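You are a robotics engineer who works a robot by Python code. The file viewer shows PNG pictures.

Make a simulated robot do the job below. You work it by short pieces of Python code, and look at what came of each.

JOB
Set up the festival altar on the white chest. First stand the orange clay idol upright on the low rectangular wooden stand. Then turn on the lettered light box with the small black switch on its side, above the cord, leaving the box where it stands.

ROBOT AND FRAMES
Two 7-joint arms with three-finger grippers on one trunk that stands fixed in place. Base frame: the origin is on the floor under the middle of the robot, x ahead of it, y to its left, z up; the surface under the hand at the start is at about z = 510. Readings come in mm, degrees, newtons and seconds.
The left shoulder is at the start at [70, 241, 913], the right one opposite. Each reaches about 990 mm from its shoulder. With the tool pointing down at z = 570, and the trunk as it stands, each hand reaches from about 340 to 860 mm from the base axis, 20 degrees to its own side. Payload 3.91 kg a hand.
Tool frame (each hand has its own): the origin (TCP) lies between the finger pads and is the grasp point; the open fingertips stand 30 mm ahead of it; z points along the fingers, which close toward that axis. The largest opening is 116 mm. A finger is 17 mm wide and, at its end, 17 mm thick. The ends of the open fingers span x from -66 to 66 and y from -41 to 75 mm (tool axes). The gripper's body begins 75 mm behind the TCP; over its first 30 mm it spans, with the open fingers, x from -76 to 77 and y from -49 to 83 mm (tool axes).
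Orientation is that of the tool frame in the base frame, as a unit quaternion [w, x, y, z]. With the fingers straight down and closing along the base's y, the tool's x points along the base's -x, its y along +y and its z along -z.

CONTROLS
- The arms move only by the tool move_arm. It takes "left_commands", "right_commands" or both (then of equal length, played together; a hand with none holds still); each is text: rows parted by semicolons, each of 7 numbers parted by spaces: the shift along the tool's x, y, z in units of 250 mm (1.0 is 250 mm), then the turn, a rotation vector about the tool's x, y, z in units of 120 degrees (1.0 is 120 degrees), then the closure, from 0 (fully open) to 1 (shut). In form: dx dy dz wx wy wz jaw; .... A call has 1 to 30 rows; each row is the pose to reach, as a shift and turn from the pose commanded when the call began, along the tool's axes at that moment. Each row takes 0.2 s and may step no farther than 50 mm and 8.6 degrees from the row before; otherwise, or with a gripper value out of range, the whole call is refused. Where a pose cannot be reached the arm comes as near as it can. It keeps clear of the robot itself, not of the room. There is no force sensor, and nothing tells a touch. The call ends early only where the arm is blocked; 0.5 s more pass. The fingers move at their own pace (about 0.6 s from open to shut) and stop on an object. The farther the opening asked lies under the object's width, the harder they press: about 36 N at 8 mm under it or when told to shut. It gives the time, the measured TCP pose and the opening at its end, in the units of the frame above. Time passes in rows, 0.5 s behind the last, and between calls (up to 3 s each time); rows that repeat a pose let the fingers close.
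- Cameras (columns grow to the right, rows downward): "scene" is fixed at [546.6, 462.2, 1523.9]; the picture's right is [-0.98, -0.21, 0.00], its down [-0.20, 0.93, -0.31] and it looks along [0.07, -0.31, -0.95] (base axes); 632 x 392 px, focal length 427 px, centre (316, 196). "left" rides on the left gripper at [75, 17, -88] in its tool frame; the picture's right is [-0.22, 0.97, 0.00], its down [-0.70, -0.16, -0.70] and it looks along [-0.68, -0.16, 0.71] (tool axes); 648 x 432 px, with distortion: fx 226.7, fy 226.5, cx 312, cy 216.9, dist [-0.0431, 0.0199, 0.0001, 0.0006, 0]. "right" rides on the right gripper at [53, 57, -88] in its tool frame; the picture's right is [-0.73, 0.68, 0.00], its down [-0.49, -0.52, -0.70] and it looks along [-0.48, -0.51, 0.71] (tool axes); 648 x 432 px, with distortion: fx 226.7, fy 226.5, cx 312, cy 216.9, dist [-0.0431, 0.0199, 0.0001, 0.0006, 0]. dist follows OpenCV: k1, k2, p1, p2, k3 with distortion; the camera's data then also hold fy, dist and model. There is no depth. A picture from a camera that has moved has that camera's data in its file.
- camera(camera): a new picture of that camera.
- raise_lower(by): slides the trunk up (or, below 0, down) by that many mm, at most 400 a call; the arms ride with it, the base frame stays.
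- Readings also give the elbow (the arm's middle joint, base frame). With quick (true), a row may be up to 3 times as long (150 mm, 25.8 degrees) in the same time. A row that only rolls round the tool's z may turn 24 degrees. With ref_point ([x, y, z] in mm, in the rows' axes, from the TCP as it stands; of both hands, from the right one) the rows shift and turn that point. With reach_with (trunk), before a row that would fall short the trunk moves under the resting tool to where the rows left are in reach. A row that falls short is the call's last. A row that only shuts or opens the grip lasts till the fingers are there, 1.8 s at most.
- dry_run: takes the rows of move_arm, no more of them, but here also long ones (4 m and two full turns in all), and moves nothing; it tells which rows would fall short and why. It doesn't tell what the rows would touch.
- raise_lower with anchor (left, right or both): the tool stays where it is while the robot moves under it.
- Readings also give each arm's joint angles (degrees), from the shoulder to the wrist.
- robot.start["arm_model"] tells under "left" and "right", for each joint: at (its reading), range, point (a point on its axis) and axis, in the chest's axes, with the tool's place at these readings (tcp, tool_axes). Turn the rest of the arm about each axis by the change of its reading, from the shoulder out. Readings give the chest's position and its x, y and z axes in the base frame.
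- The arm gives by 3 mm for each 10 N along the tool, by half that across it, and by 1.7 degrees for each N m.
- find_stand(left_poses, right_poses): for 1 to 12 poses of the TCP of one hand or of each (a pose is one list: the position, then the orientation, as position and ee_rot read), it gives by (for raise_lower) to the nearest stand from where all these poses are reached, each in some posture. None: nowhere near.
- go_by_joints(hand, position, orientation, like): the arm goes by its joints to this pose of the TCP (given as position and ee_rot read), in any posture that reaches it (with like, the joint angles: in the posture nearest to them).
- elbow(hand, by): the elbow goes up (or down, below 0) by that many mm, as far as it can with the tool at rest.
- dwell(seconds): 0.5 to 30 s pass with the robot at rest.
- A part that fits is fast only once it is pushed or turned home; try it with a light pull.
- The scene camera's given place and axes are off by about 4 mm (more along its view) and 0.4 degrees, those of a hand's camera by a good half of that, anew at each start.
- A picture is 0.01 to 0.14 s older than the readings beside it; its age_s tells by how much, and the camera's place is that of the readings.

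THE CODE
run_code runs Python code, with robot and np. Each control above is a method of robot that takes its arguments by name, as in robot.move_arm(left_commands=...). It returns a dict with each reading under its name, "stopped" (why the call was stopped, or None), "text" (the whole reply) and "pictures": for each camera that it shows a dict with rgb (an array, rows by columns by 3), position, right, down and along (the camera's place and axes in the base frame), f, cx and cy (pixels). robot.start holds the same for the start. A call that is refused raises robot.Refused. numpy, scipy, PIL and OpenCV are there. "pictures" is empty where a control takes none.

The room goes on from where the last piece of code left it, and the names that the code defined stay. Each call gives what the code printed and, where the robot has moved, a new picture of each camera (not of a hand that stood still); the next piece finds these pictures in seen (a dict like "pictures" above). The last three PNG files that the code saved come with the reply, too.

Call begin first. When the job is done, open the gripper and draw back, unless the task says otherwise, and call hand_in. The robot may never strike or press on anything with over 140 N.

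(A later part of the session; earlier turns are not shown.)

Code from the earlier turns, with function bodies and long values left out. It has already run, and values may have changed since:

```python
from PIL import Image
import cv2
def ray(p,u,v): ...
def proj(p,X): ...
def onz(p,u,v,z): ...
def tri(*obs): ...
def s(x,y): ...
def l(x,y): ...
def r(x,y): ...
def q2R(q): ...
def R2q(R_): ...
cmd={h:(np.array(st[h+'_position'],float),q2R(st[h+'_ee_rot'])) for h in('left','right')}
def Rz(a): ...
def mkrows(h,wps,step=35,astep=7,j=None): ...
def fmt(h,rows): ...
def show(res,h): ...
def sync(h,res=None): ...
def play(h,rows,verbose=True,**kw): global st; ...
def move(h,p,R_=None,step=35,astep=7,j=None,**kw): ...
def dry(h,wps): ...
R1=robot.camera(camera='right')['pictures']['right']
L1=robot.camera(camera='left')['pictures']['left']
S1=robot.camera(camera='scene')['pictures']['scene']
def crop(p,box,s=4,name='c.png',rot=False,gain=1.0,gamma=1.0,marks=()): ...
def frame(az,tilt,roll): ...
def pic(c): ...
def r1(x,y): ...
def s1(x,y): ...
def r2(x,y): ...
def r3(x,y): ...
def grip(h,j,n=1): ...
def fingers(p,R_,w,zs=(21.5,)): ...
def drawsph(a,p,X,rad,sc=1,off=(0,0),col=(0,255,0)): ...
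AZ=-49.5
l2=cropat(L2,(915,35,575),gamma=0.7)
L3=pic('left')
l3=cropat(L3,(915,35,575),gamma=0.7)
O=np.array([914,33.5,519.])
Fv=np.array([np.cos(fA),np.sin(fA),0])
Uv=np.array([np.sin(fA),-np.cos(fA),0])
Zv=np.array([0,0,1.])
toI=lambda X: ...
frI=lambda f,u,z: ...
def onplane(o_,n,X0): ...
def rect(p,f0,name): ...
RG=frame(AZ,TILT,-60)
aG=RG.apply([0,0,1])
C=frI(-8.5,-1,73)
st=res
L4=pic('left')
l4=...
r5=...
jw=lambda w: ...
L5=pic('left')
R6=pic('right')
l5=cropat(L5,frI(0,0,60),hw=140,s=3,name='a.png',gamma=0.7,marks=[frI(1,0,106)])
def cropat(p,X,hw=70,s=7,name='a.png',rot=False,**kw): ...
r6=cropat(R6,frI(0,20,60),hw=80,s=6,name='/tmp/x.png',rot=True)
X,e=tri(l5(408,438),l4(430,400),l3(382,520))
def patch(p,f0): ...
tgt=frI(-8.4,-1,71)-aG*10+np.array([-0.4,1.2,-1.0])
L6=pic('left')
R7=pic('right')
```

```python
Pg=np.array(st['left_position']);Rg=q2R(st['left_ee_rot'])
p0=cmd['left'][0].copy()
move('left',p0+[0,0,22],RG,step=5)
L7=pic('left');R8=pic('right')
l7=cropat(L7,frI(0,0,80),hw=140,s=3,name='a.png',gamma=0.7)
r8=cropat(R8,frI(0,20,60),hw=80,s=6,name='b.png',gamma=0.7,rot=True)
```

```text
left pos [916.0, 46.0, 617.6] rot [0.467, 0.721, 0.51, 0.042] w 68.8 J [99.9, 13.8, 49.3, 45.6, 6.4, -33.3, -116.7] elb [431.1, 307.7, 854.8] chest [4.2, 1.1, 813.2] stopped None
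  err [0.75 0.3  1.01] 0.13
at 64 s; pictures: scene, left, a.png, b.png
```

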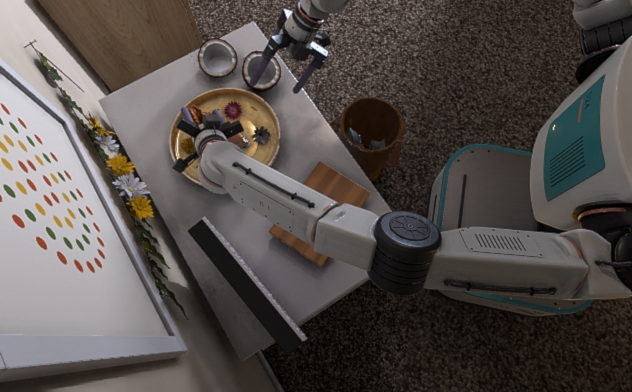

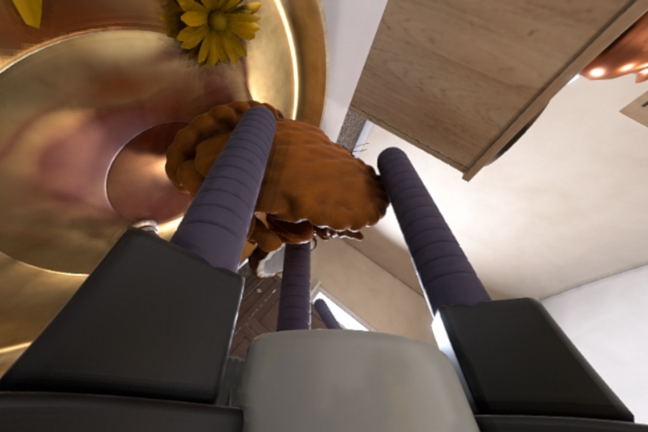

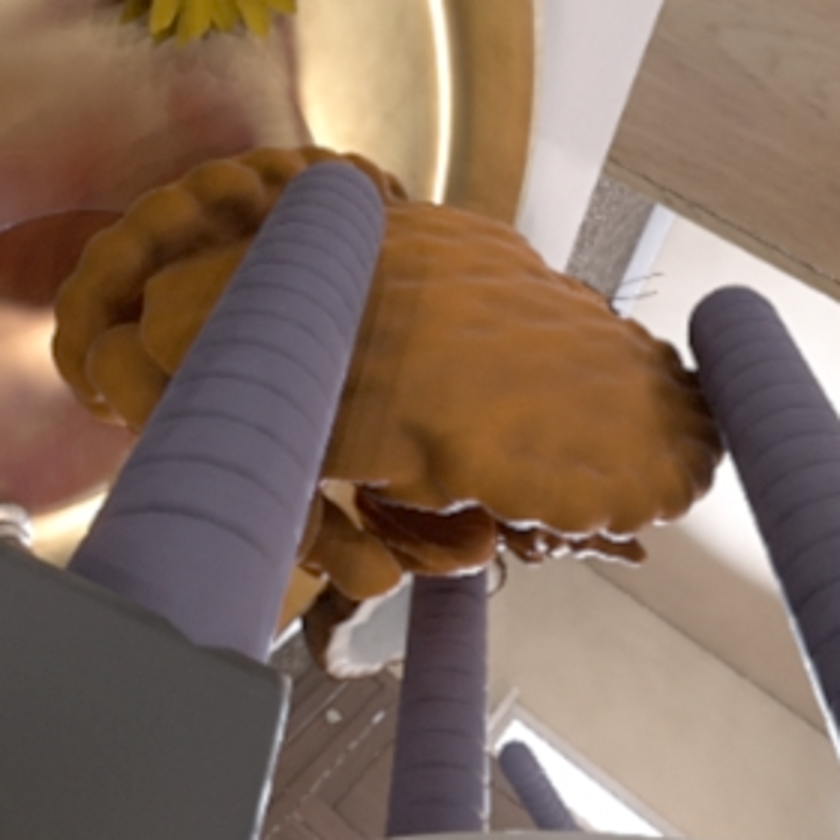

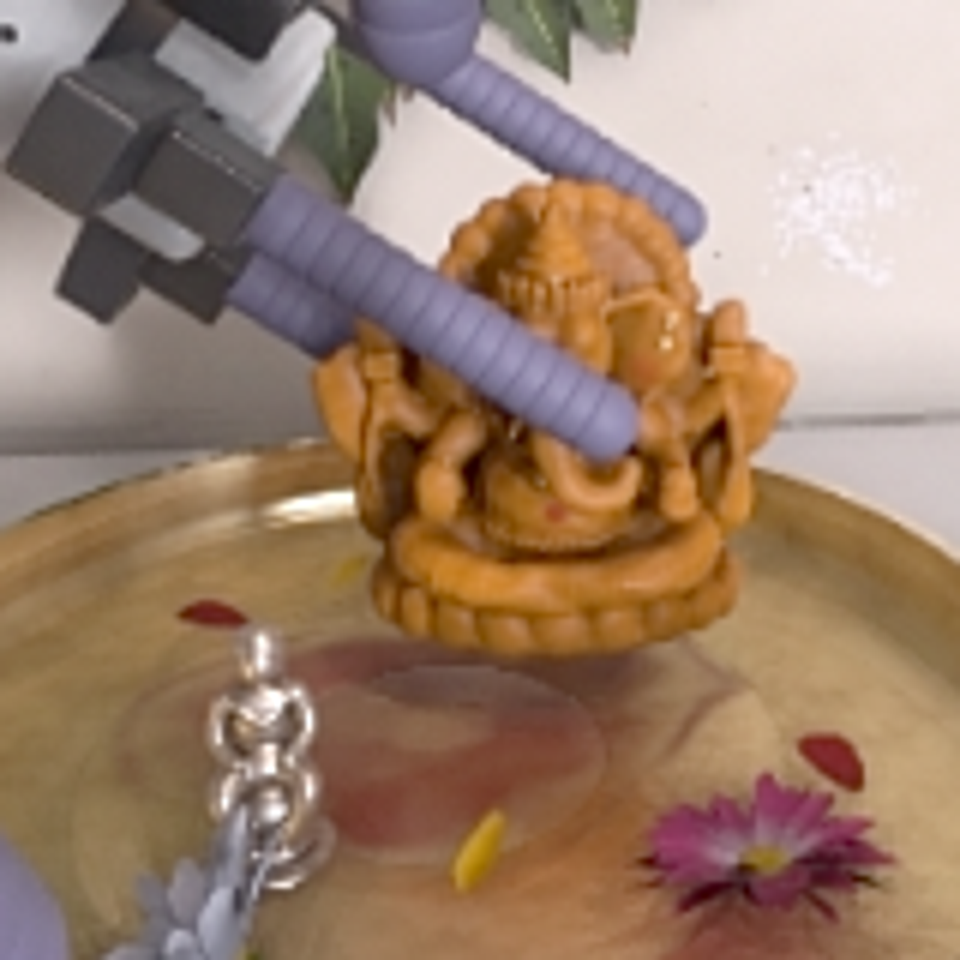

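```python
move('left',p0+[-10,0,95],RG,step=12)
wps=[((660,-100,690),frame(55,35,47)),((560,-10,660),frame(72,35,47))]
dry('right',wps)
play('right',mkrows('right',wps))
R9=pic('right');S3=pic('scene')
r9=cropat(R9,(600,178,535),hw=170,s=3,name='a.png',gamma=0.8,rot=True)
```

```text
left pos [906.6, 47.9, 690.1] rot [0.467, 0.722, 0.509, 0.042] w 68.8 J [108.4, 15.3, 46.6, 51.1, 5.8, -34.7, -110.4] elb [419.8, 315.4, 907.9] chest [4.0, 1.1, 813.3] stopped None
  err [1.35 2.2  0.51] 0.18
every row is in reach
right pos [558.9, -9.6, 660.2] rot [-0.293, 0.822, -0.484, -0.065] w 115.3 J [138.3, 29.0, 39.1, 115.9, -29.8, -27.8, -70.2] elb [311.1, -402.3, 1042.6] chest [3.8, 1.2, 813.2] stopped None
  err [-1.1  0.4  0.2] 0.07
at 68 s; pictures: scene, right, left, a.png
```

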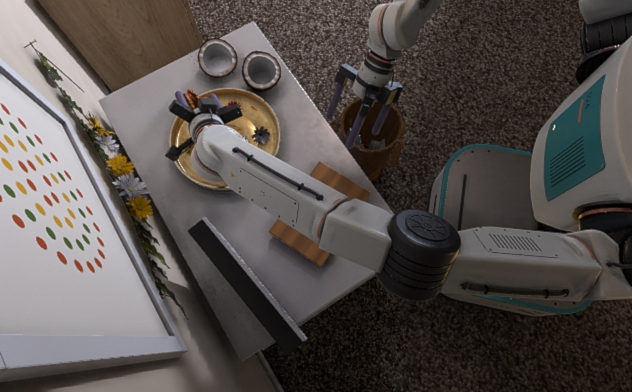

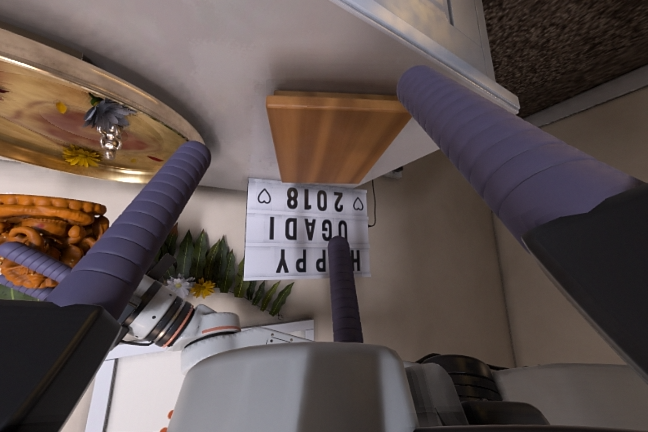

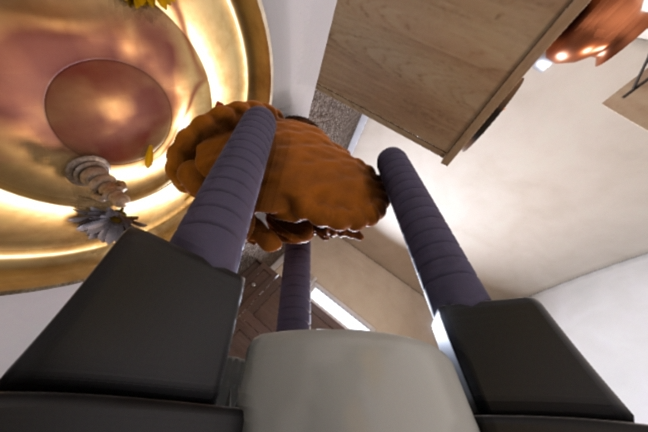

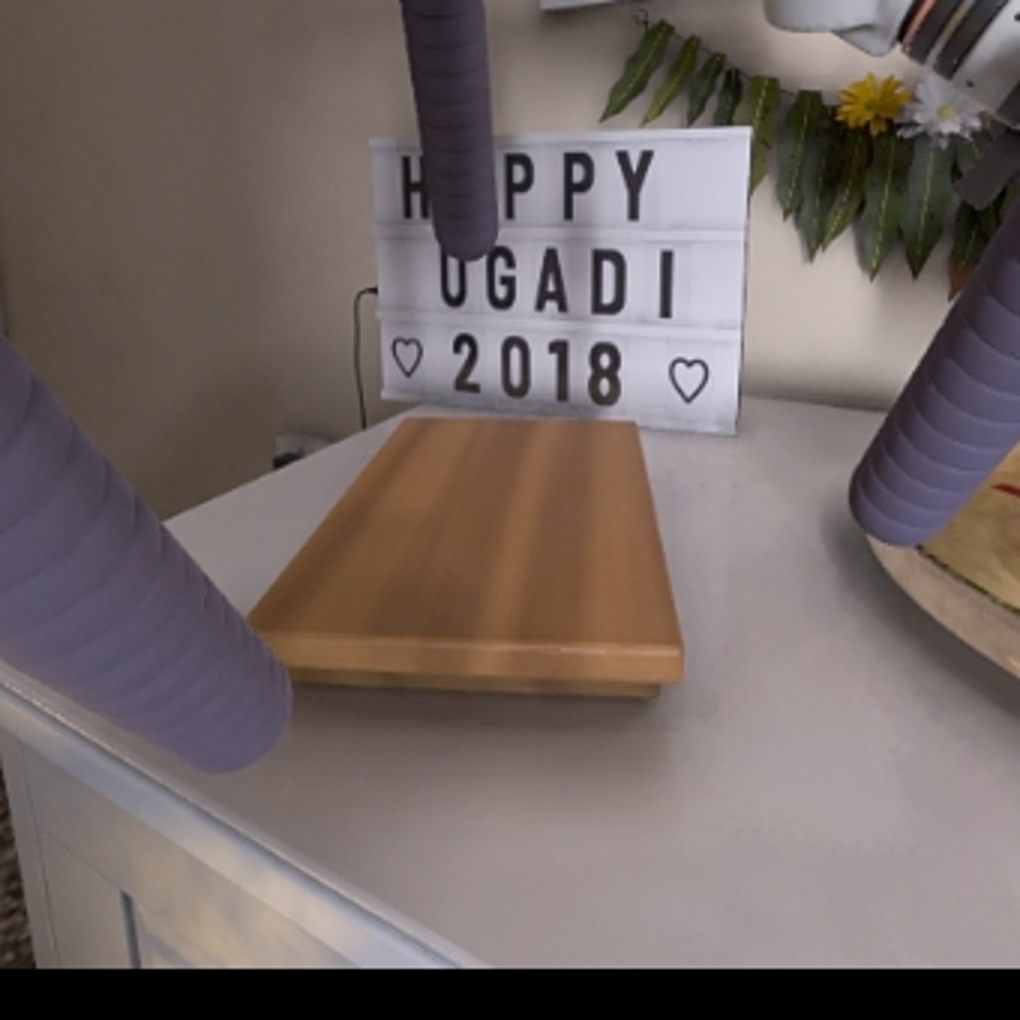

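```python
cA=tri(r9(681,646),s(690,455),(R1,446,34));cB=tri(r9(635,422),s(540,665),l(508,477));cC=tri(r9(405,420),(S1,319.5,266.5),l(523,260))
print(cA,cB,cC, tri(r9(681,646),(R1,446,34)))
print('box',tri(r9(751,127),s(345,620)),tri(r9(370,140),s(653,987)),tri(r9(737,435),l(598,535)),tri(r9(383,398),l(818,167)))
cen=(cA[0]+cC[0])/2;print(cen)
off=Pg-frI(0,0,4);print('TCP from idol bottom centre',off)
T=np.array([cen[0]+off[0],cen[1]+off[1],690])
dry('left',[((760,115,690),RG),(T,RG),(T-[0,0,80],RG)])
```

```text
(array([625.1,  50.4, 538.9]), [3.6, 2.7, 5.1]) (array([704.9, 256. , 540.7]), [0.6, 2.5, 2.5]) (array([568.8, 310.9, 538.1]), [1.7, 3.9, 2.6]) (array([623.2,  44.5, 545.7]), [3.0, 3.0])
box (array([804.2, 291.4, 728.4]), [0.6, 0.6]) (array([562.4, 467.7, 726.3]), [1.9, 1.9]) (array([809.1, 295.9, 504.3]), [1.2, 1.2]) (array([565.6, 473.2, 505. ]), [0.1, 0.1])
[596.95 180.65 538.5 ]
TCP from idol bottom centre [ 1.1 11.3 73.7]
every row is in reach
at 68 s; pictures: scene
```

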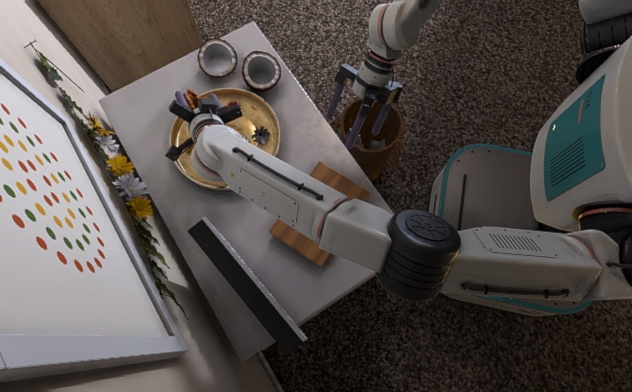

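```python
play('left',mkrows('left',[((760,105,690),RG),(T,RG)],step=20))
move('left',[T[0],T[1],636],RG,step=10)
R10=pic('right');L8=pic('left')
r10=cropat(R10,(600,178,580),hw=80,s=6,name='a.png',gamma=0.8,rot=True)
```

```text
left pos [598.8, 191.8, 691.4] rot [0.469, 0.72, 0.51, 0.041] w 68.8 J [154.7, 54.0, 13.9, 124.0, -9.4, -9.4, -119.8] elb [193.2, 534.7, 1002.4] chest [3.5, 1.0, 813.1] stopped None
  err [ 0.75 -0.15  1.4 ] 0.31
left pos [597.8, 191.3, 636.6] rot [0.469, 0.72, 0.51, 0.041] w 68.8 J [144.9, 57.3, 17.4, 123.7, -14.0, -4.5, -124.1] elb [214.1, 546.5, 966.6] chest [3.4, 1.1, 813.1] stopped None
  err [-0.25 -0.65  0.6 ] 0.31
at 75 s; pictures: scene, left, a.png
```

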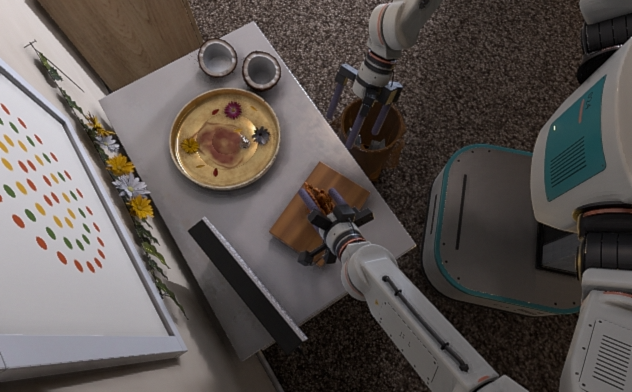

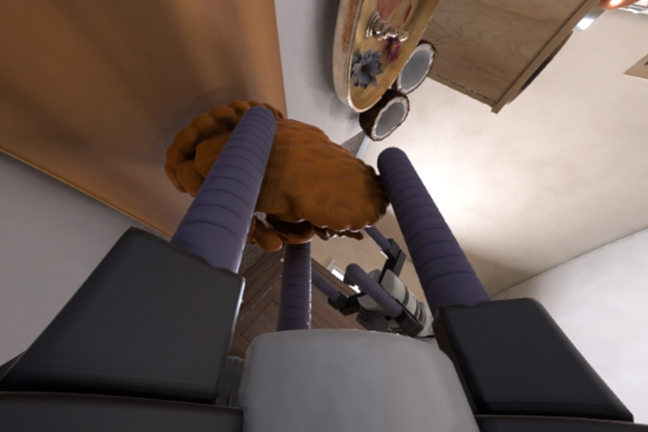

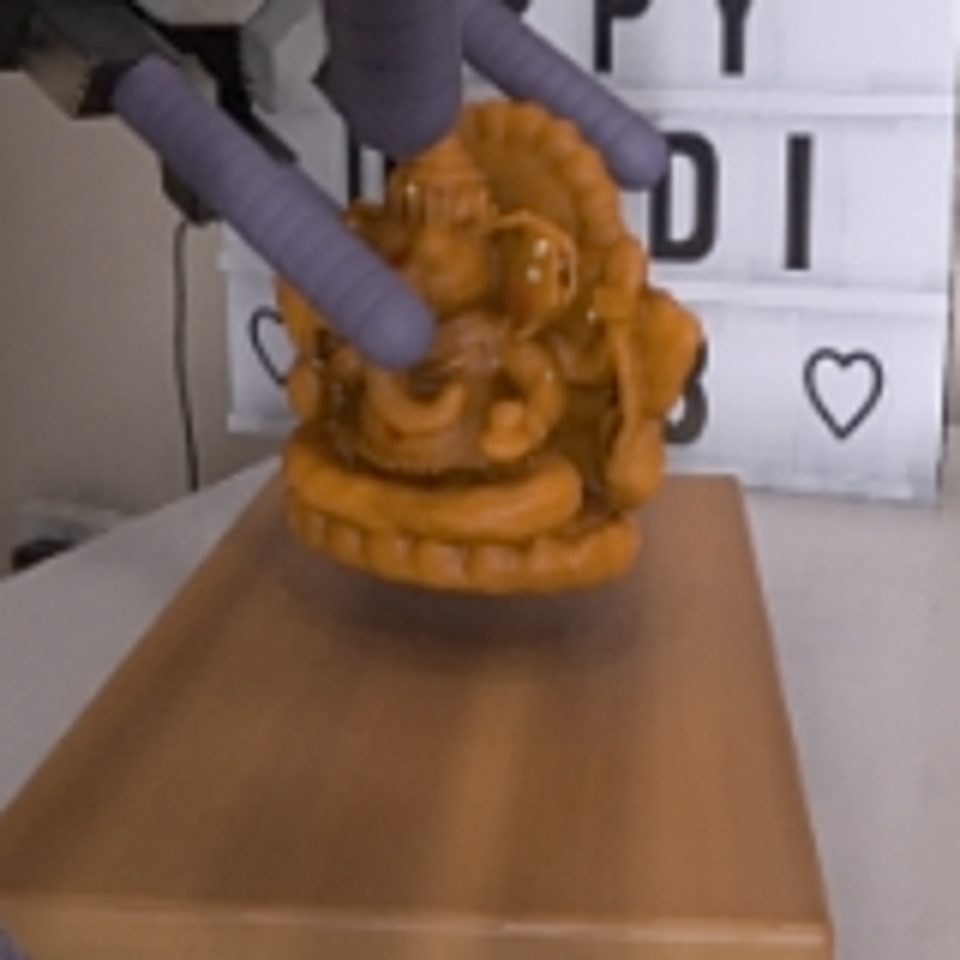

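```python
move('left',[T[0],T[1],624],RG,step=5)
base=st['left_position'][2]-624
for z in range(622,604,-2):
    res=move('left',[T[0],T[1],z],RG,verbose=False)
    e=res['left_position'][2]-z
    print(z,res['left_position'],round(e,2),res['left_width'],res['left_ee_rot'])
    if e-base>1.3: break
R11=pic('right');L9=pic('left')
r11=cropat(R11,(600,178,580),hw=80,s=6,name='a.png',gamma=0.8,rot=True)
```

```text
left pos [598.0, 192.1, 623.9] rot [0.469, 0.72, 0.51, 0.042] w 68.8 J [142.3, 58.0, 18.6, 123.2, -15.0, -3.7, -125.0] elb [218.1, 552.9, 957.3] chest [3.5, 1.2, 813.1] stopped None
  err [-0.05  0.15 -0.1 ] 0.24
622 [596.5, 192.2, 623.6] 1.6 68.8 [0.469, 0.72, 0.51, 0.042]
at 76 s; pictures: scene, left, a.png
```

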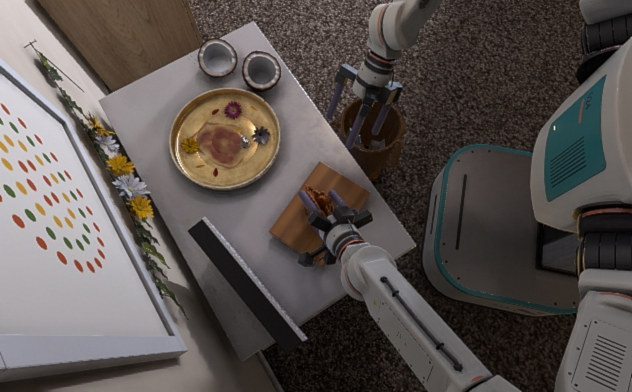

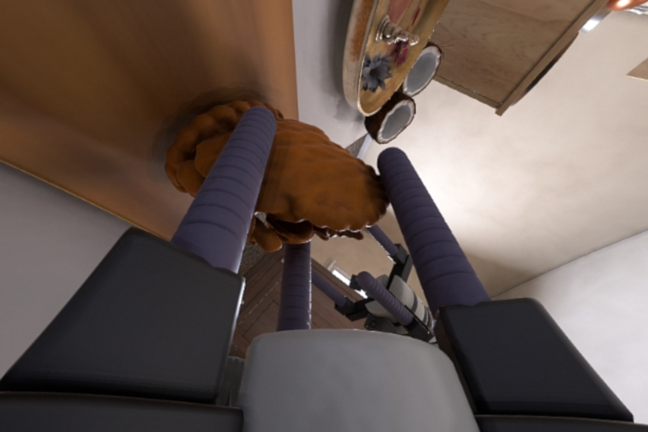

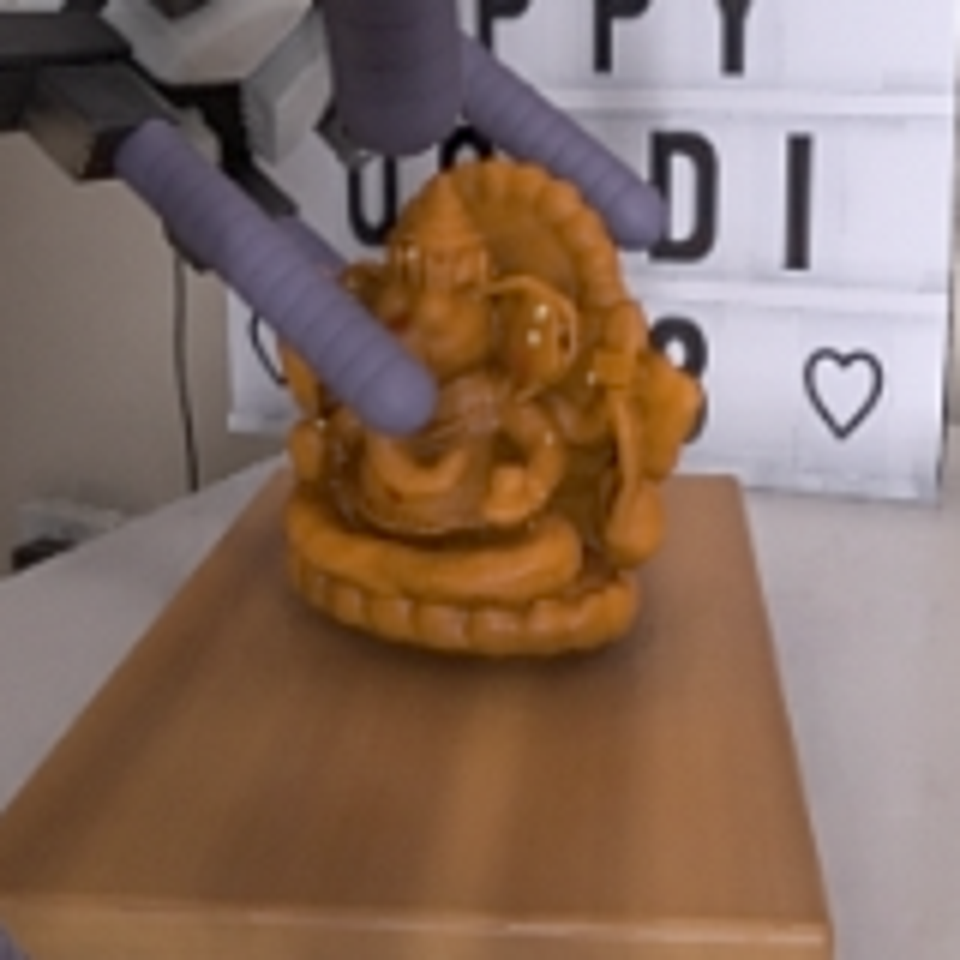

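```python
def shift(pa,pb,box):
    a=cv2.cvtColor(pa['rgb'],cv2.COLOR_RGB2GRAY).astype(np.float32);b=cv2.cvtColor(pb['rgb'],cv2.COLOR_RGB2GRAY).astype(np.float32)
    x0,y0,x1,y1=[int(v) for v in box];m=12
    t=cv2.resize(a[y0:y1,x0:x1],None,fx=5,fy=5,interpolation=cv2.INTER_CUBIC);S_=cv2.resize(b[y0-m:y1+m,x0-m:x1+m],None,fx=5,fy=5,interpolation=cv2.INTER_CUBIC)
    c=cv2.matchTemplate(S_,t,cv2.TM_CCOEFF_NORMED);_,mx,_,loc=cv2.minMaxLoc(c)
    return loc[0]/5-m,loc[1]/5-m,round(mx,2)
_,ua,va=r11(620,620);_,ub,vb=r11(340,450);bx=(ua,va,ub,vb)
prev=0
for z in (620,618,616,614,612,610,608):
    res=move('left',[T[0],T[1],z],RG,verbose=False)
    p=pic('right');sh=shift(R11,p,bx)
    e=res['left_position'][2]-z
    print(z,res['left_position'],round(e,2),res['left_width'],res['left_ee_rot'],sh)
    if e>2.4 or (z<620 and abs(sh[1]-prev)<0.5): break
    prev=sh[1]
R12=pic('right');L10=pic('left')
r12=cropat(R12,(600,178,580),hw=80,s=6,name='a.png',gamma=0.8,rot=True)
```

```text
620 [598.4, 191.8, 621.4] 1.4 68.8 [0.469, 0.72, 0.51, 0.041] (-0.40000000000000036, -1.1999999999999993, 0.98)
618 [598.6, 191.5, 618.7] 0.7 68.8 [0.469, 0.72, 0.51, 0.041] (-0.1999999999999993, -2.5999999999999996, 0.98)
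616 [598.5, 191.5, 618.6] 2.6 68.8 [0.469, 0.72, 0.509, 0.044] (-0.1999999999999993, -2.8000000000000007, 0.98)
at 77 s; pictures: scene, left, a.png
```

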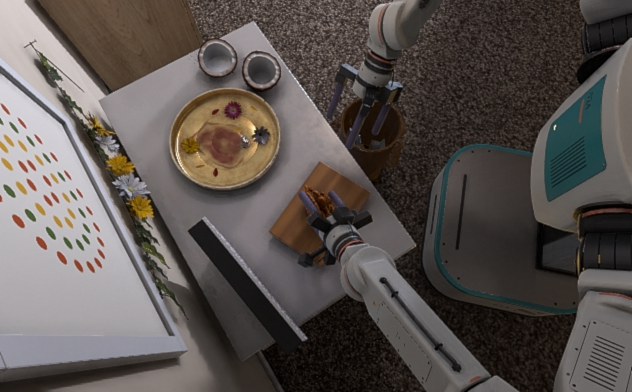

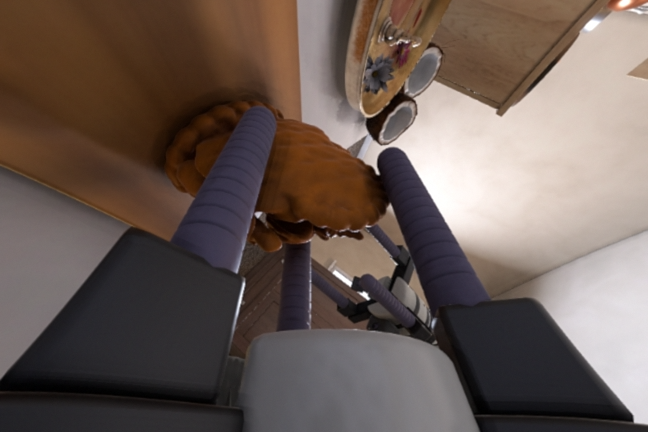

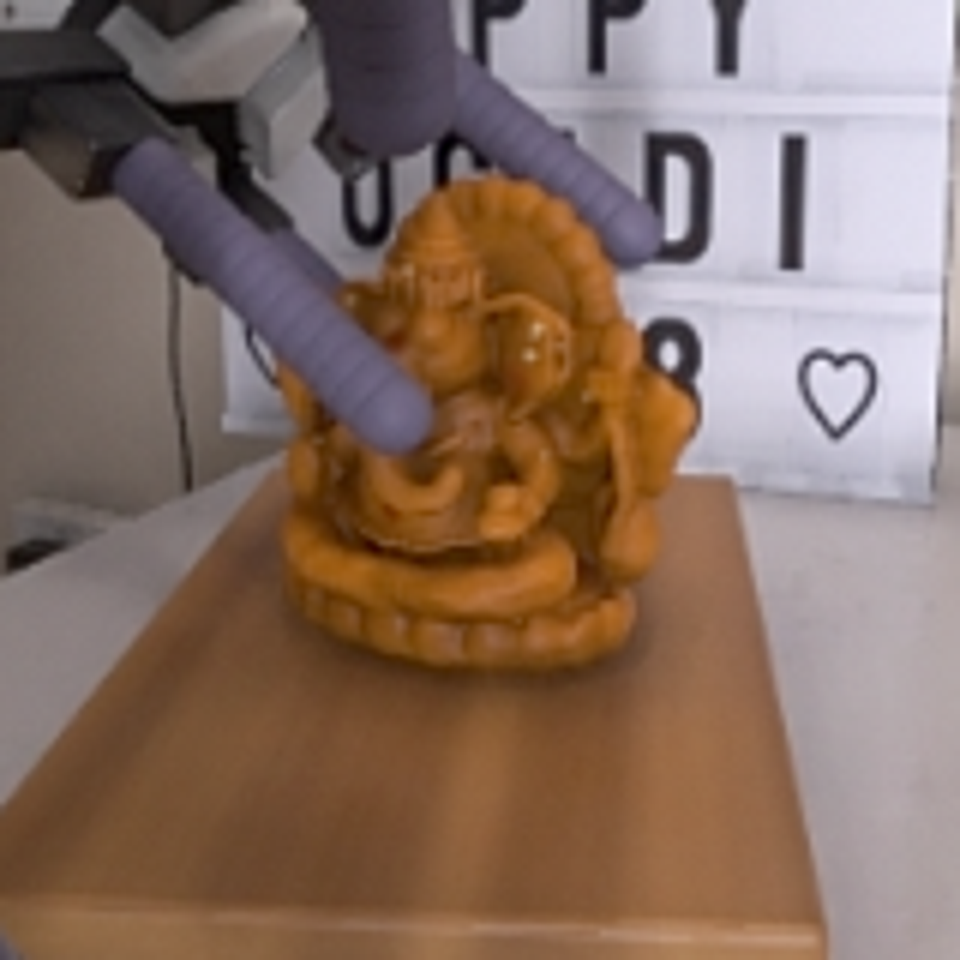

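```python
move('left',[T[0],T[1],617.3],RG,verbose=False)
for w in (72,80):
    res=grip('left',jw(w)); print(w,res['left_width'],res['left_position'],shift(R12,pic('right'),bx))
p1=cmd['left'][0].copy()
move('left',p1+[0,0,7]-aG*8,RG,step=5,verbose=False)
grip('left',jw(96))
move('left',p1+[0,0,15]-aG*120,RG,step=15)
R13=pic('right')
print(shift(R12,R13,bx))
r13=cropat(R13,(600,178,580),hw=80,s=6,name='a.png',gamma=0.8,rot=True)
```

```text
72 72.0 [598.1, 191.5, 618.9] (0.1999999999999993, -0.8000000000000007, 0.98)
80 79.5 [597.9, 191.8, 618.7] (0.1999999999999993, -0.8000000000000007, 0.98)
left pos [533.9, 266.3, 701.6] rot [0.468, 0.72, 0.511, 0.044] w 95.9 J [147.2, 96.6, 38.0, 130.2, -62.1, -50.1, -65.9] elb [77.9, 609.7, 779.6] chest [2.6, 1.6, 811.5] stopped None
  err [ 0.46 -1.3   2.2 ] 0.24
(0.1999999999999993, -0.8000000000000007, 0.97)
at 85 s; pictures: scene, left, a.png
```

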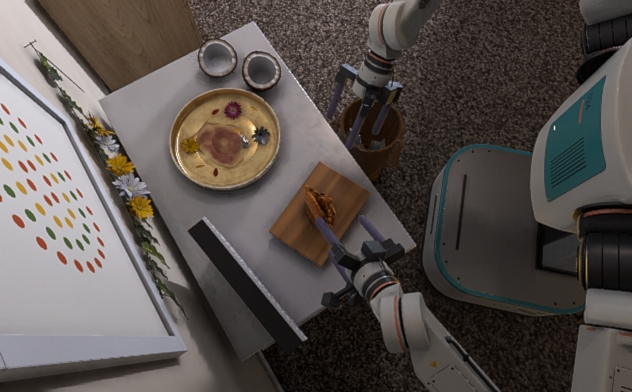

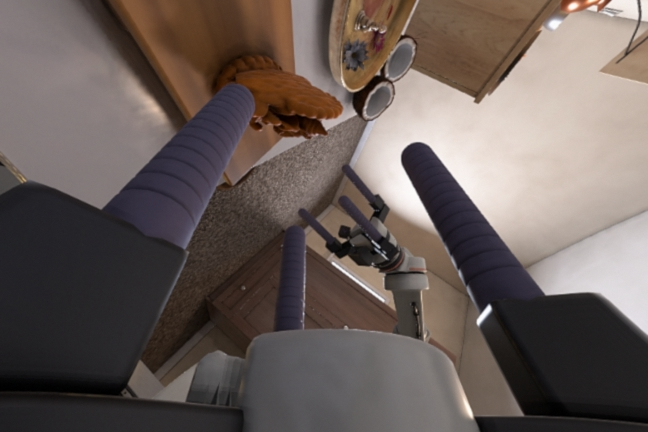

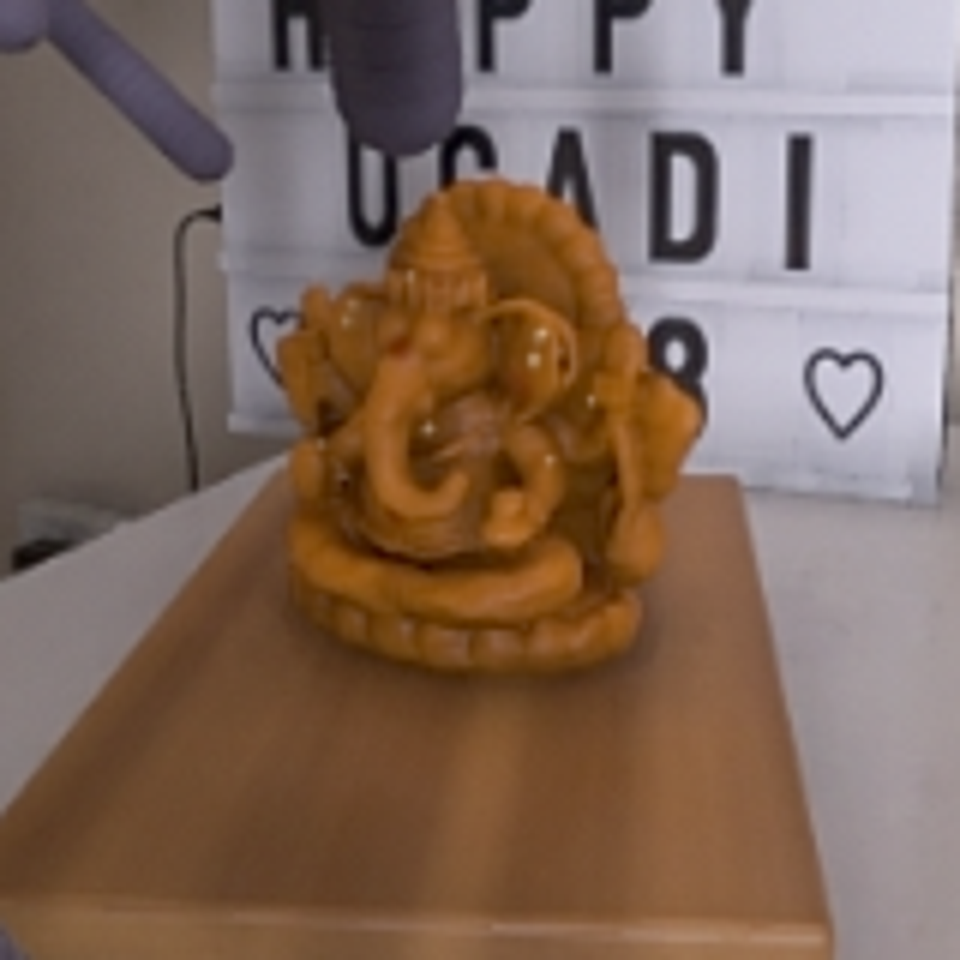

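```python
BF=np.array([562.4,467.7,727]);BE=np.array([804.2,291.4,728])
nS=(BF-BE);nS[2]=0;nS/=np.linalg.norm(nS);tS=np.array([nS[1],-nS[0],0])
print(nS,tS,np.degrees(np.arctan2(-nS[1],-nS[0])))
def l1(x,y): return (L1,290+x/8-.5,190+y/8-.5)
for n,q in dict(sw=(440,750),on=(452,862),off=(432,667),plug=(420,530),b1=(255,185),b2=(447,192)).items():
    X=onplane(l1(*q),nS,BF);print(n,X,(X-BF)@tS)
AS=-36.1
wps=[((470,320,770),frame(AZ,50,-40)),((410,480,770),frame(AS,45,-10)),((440,585,740),frame(AS,45,13)),((460,566,660),frame(AS,45,13))]
dry('left',wps)
play('left',mkrows('left',wps[:3],step=30))
```

```text
[-0.81  0.59  0.  ] [0.59 0.81 0.  ] -36.096350139067404
sw [580.25 492.17 640.13] 30.289742068951984
on [580.21 492.13 659.12] 30.23378474450888
off [580.36 492.34 624.86] 30.48950207662398
plug [580.71 492.81 597.07] 31.079444866133343
b1 [564.96 471.21 509.85] 4.347518239079517
b2 [588.99 504.17 509.48] 45.1315390730729
every row is in reach
left pos [438.9, 585.1, 740.9] rot [0.347, 0.183, 0.905, -0.162] w 95.9 J [132.3, 116.0, 76.6, 106.7, -37.9, -102.5, 5.8] elb [-24.9, 585.2, 719.9] chest [2.2, 1.4, 813.5] stopped None
  err [-1.1  0.1  0.9] 0.43
at 88 s; pictures: scene, left
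```

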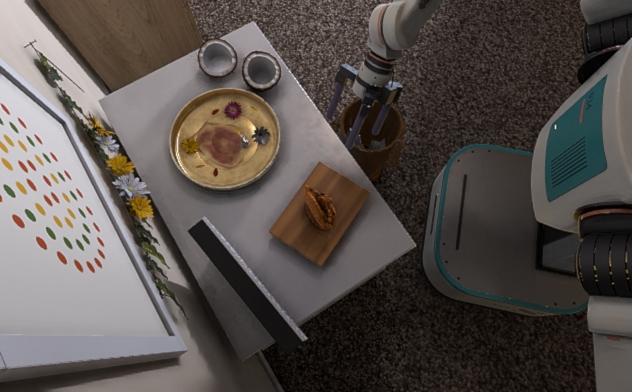

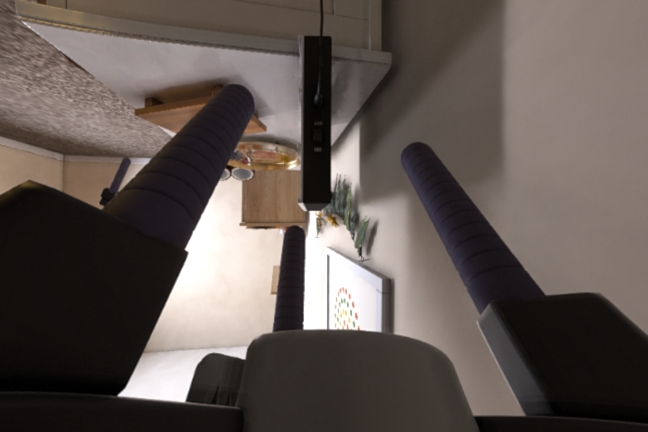

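```python
L11=pic('left')
res=robot.elbow(hand='left',by=200);st=res;show(res,'left')
SW=np.array([580.2,492.2,640])
wps=[(SW+nS*150+[0,0,20],frame(AS,45,13)),(SW+nS*95+[0,0,15],frame(AS,45,13))]
dry('left',wps)
play('left',mkrows('left',wps,step=20))
L12=pic('left')
def avgpic(c,n=4):
    ps=[pic(c) for i in range(n)];p=dict(ps[-1]);p['rgb']=np.mean([q['rgb'].astype(float) for q in ps],0);return p
L12=avgpic('left')
l12=cropat(L12,SW,hw=45,s=11,name='a.png',gamma=0.5,gain=2,rot=True)
print(L12['position'])
```

```text
left pos [438.6, 584.9, 741.1] rot [0.347, 0.184, 0.905, -0.161] w 95.9 J [57.3, 122.1, 119.5, 106.8, -17.0, -68.5, -28.1] elb [-65.7, 571.8, 922.0] chest [2.3, 1.4, 813.1] stopped None
every row is in reach
left pos [502.2, 547.8, 653.2] rot [0.347, 0.184, 0.905, -0.161] w 95.9 J [53.7, 111.5, 116.0, 107.7, -29.0, -54.2, -28.9] elb [-9.8, 596.2, 886.7] chest [1.3, 1.6, 812.8] stopped None
  err [-1.24 -0.37 -1.8 ] 0.28
[408.7 615.6 660.5]
at 94 s; pictures: scene, left, a.png
```

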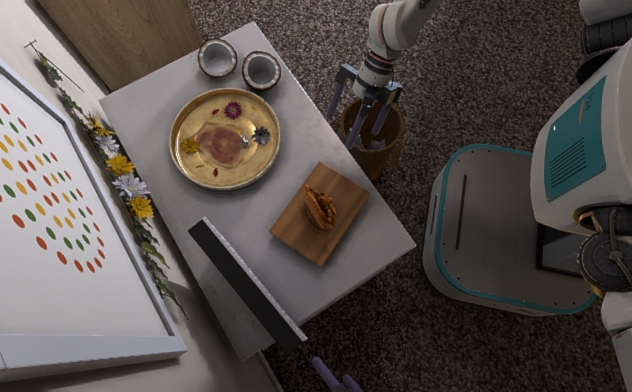

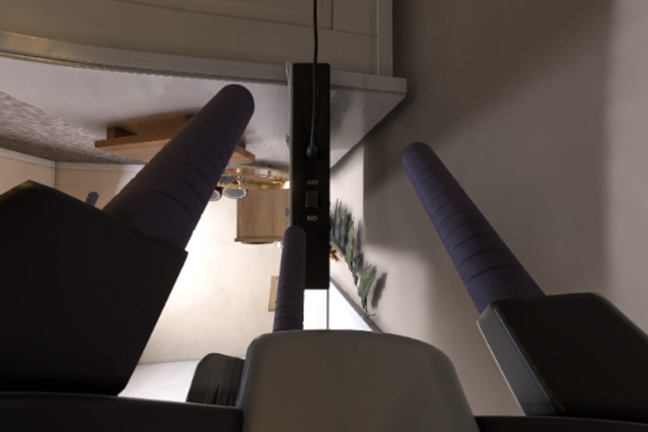

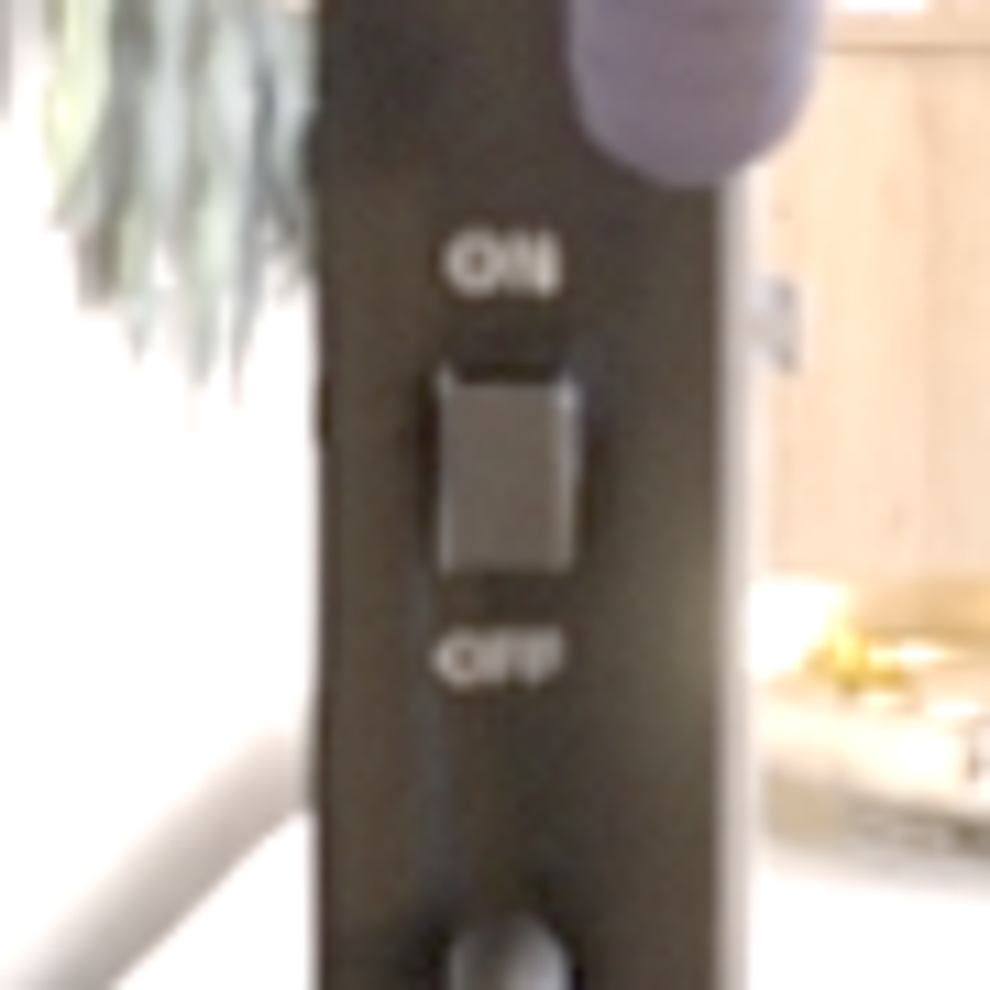

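```python
for n,q in dict(tl=(440,383),tr=(578,383),bl=(442,573),br=(573,573),on=(503,265),off=(498,660),e1=(315,480),e2=(745,480)).items():
    X=onplane(l12(*q),nS,BF);print(n,X,(X-BF)@tS)
move('left',SW+nS*140+[0,0,15],frame(AS,45,13),step=20)
wps=[((470,20,730),frame(60,35,47)),((440,200,730),frame(40,40,47)),((490,365,670),frame(20,45,47))]
dry('right',wps)
grip('right',1.0)
play('right',mkrows('right',wps,step=25))
R14=avgpic('right');print(R14['position'])
r14=cropat(R14,SW,hw=45,s=11,name='a.png',gamma=0.6,gain=1.3,rot=True)
```

```text
tl [582.66 495.48 648.74] 34.3815604104917
tr [575.76 486.03 648.79] 22.679467421382963
bl [582.52 495.29 632.58] 34.14522583161404
br [575.96 486.3  632.63] 23.0217461967695
on [579.53 491.2  658.78] 29.08425401557567
off [579.7  491.42 625.18] 29.35614382381943
e1 [588.89 504.03 640.44] 44.95703072164243
e2 [567.38 474.54 640.61] 8.460032236691681
left pos [466.0, 574.9, 653.0] rot [0.349, 0.184, 0.905, -0.161] w 95.9 J [57.3, 116.3, 110.5, 107.5, -23.6, -57.0, -34.9] elb [-38.0, 585.4, 895.7] chest [0.9, 1.6, 812.8] stopped None
  err [-1.08  0.22 -2.  ] 0.27
every row is in reach
right pos [489.3, 362.8, 671.0] rot [0.373, -0.508, 0.771, -0.088] w 8.5 J [109.4, -22.0, 80.1, 83.9, -90.9, -87.8, 73.7] elb [384.9, -73.8, 920.8] chest [2.2, 3.7, 813.5] stopped None
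  err [-0.7 -2.2  1. ] 0.29
[379.4 324.4 677.7]
at 109 s; pictures: scene, right, left, a.png
```

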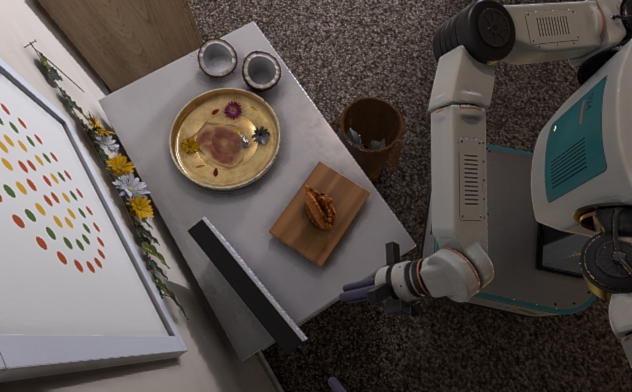

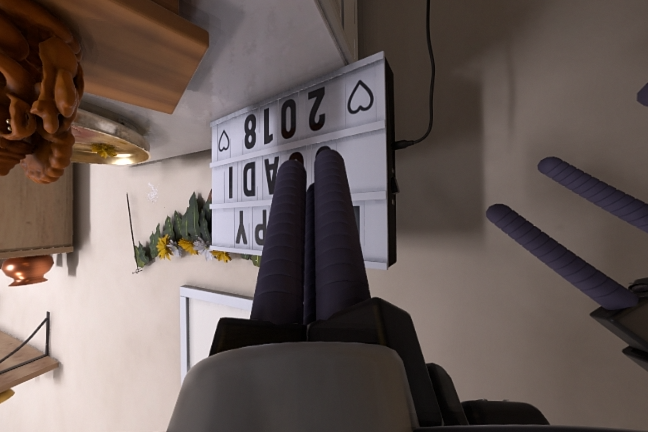

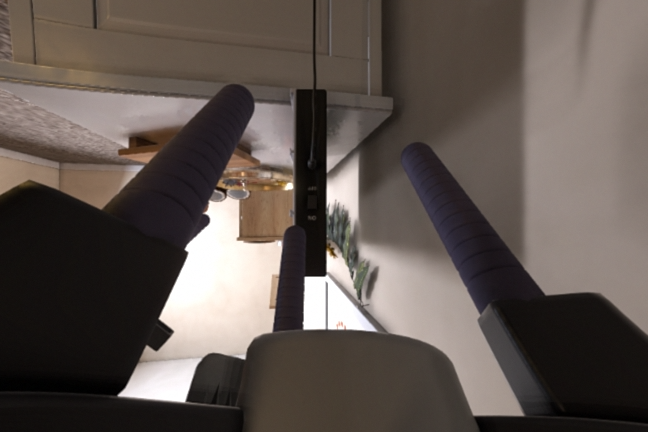

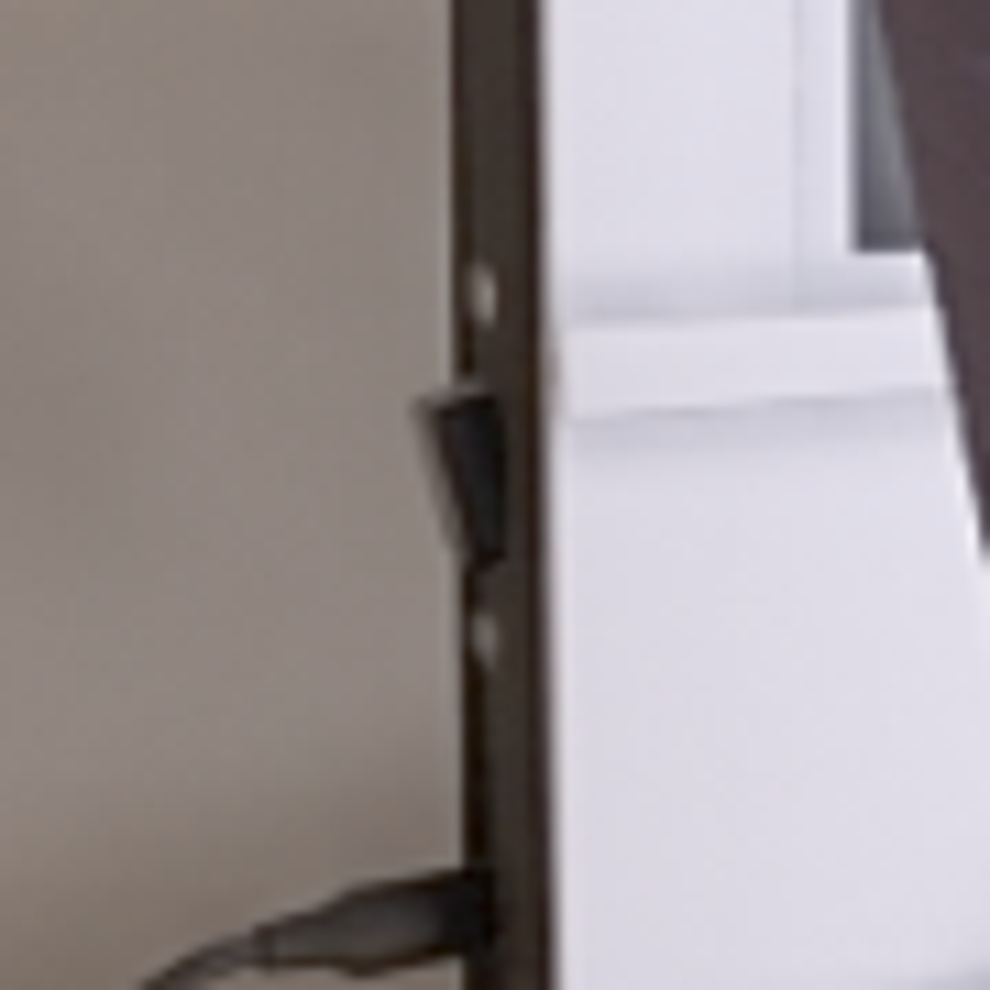

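```python
def toB(X): X=np.array(X)-BF*[1,1,0]; return np.array([X@nS,X@tS,X[2]])
def frB(n,t,z): return BF*[1,1,0]+n*nS+t*tS+[0,0,z]
for n,o in dict(tr=[l12(578,383),r14(436,402)],tl=[l12(440,383),r14(410,400)],br=[l12(573,573),r14(476,566)],on=[l12(503,265),r14(482,295)],off=[l12(498,660),r14(485,637)]).items():
    X,e=tri(*o);print(n,toB(X),e)
RP=frame(AS,62,30)
WP=st['left_width'];rr=WP/2+8.5
tipoff=np.array([rr*np.cos(np.radians(210)),rr*np.sin(np.radians(210)),21.5])
print([toB(X) for X in fingers(frB(8.5+7,28.6,647)-RP.apply(tipoff),RP,WP)])
def tipnow(): return np.array(st['left_position'])+q2R(st['left_ee_rot']).apply(tipoff)
print('now',toB(tipnow()))
wps=[(frB(75,28.6,655)-RP.apply(tipoff),RP),(frB(8.5+7+25,28.6,648)-RP.apply(tipoff),RP)]
dry('left',wps+[(frB(5,28.6,648)-RP.apply(tipoff),RP)])
play('left',mkrows('left',wps,step=12,astep=5))
print('tip',toB(tipnow()))
R15=avgpic('right');L13=avgpic('left')
r15=cropat(R15,frB(15,28,640),hw=45,s=11,name='a.png',gamma=0.6,gain=1.3,rot=True,marks=[tipnow()])
l13=cropat(L13,frB(15,28,640),hw=45,s=11,name='b.png',gamma=0.5,gain=2,rot=True,marks=[tipnow(),frB(7,28.6,648.5)])
```

```text
tr [  5.87  22.82 649.4 ] [0.3, 0.3]
tl [  5.74  34.18 648.9 ] [0.2, 0.2]
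br [  2.25  23.11 633.2 ] [0.3, 0.3]
on [ -0.11  29.04 659.  ] [0.2, 0.2]
off [ -0.1  29.4 625.2] [0.0, 0.0]
[array([ 55.25,  77.49, 572.24]), array([ 15.5,  28.6, 647. ]), array([ 55.26, -20.28, 572.24])]
now [ 88.45  12.72 675.84]
every row is in reach
left pos [509.9, 541.6, 608.6] rot [0.432, 0.044, 0.856, -0.282] w 95.9 J [67.1, 109.7, 92.6, 106.2, -6.4, -42.8, -46.1] elb [-18.3, 599.2, 855.3] chest [2.3, 3.6, 813.4] stopped None
  err [0.13 0.13 0.35] 0.22
tip [ 40.53  28.99 648.42]
at 113 s; pictures: scene, left, a.png, b.png
```

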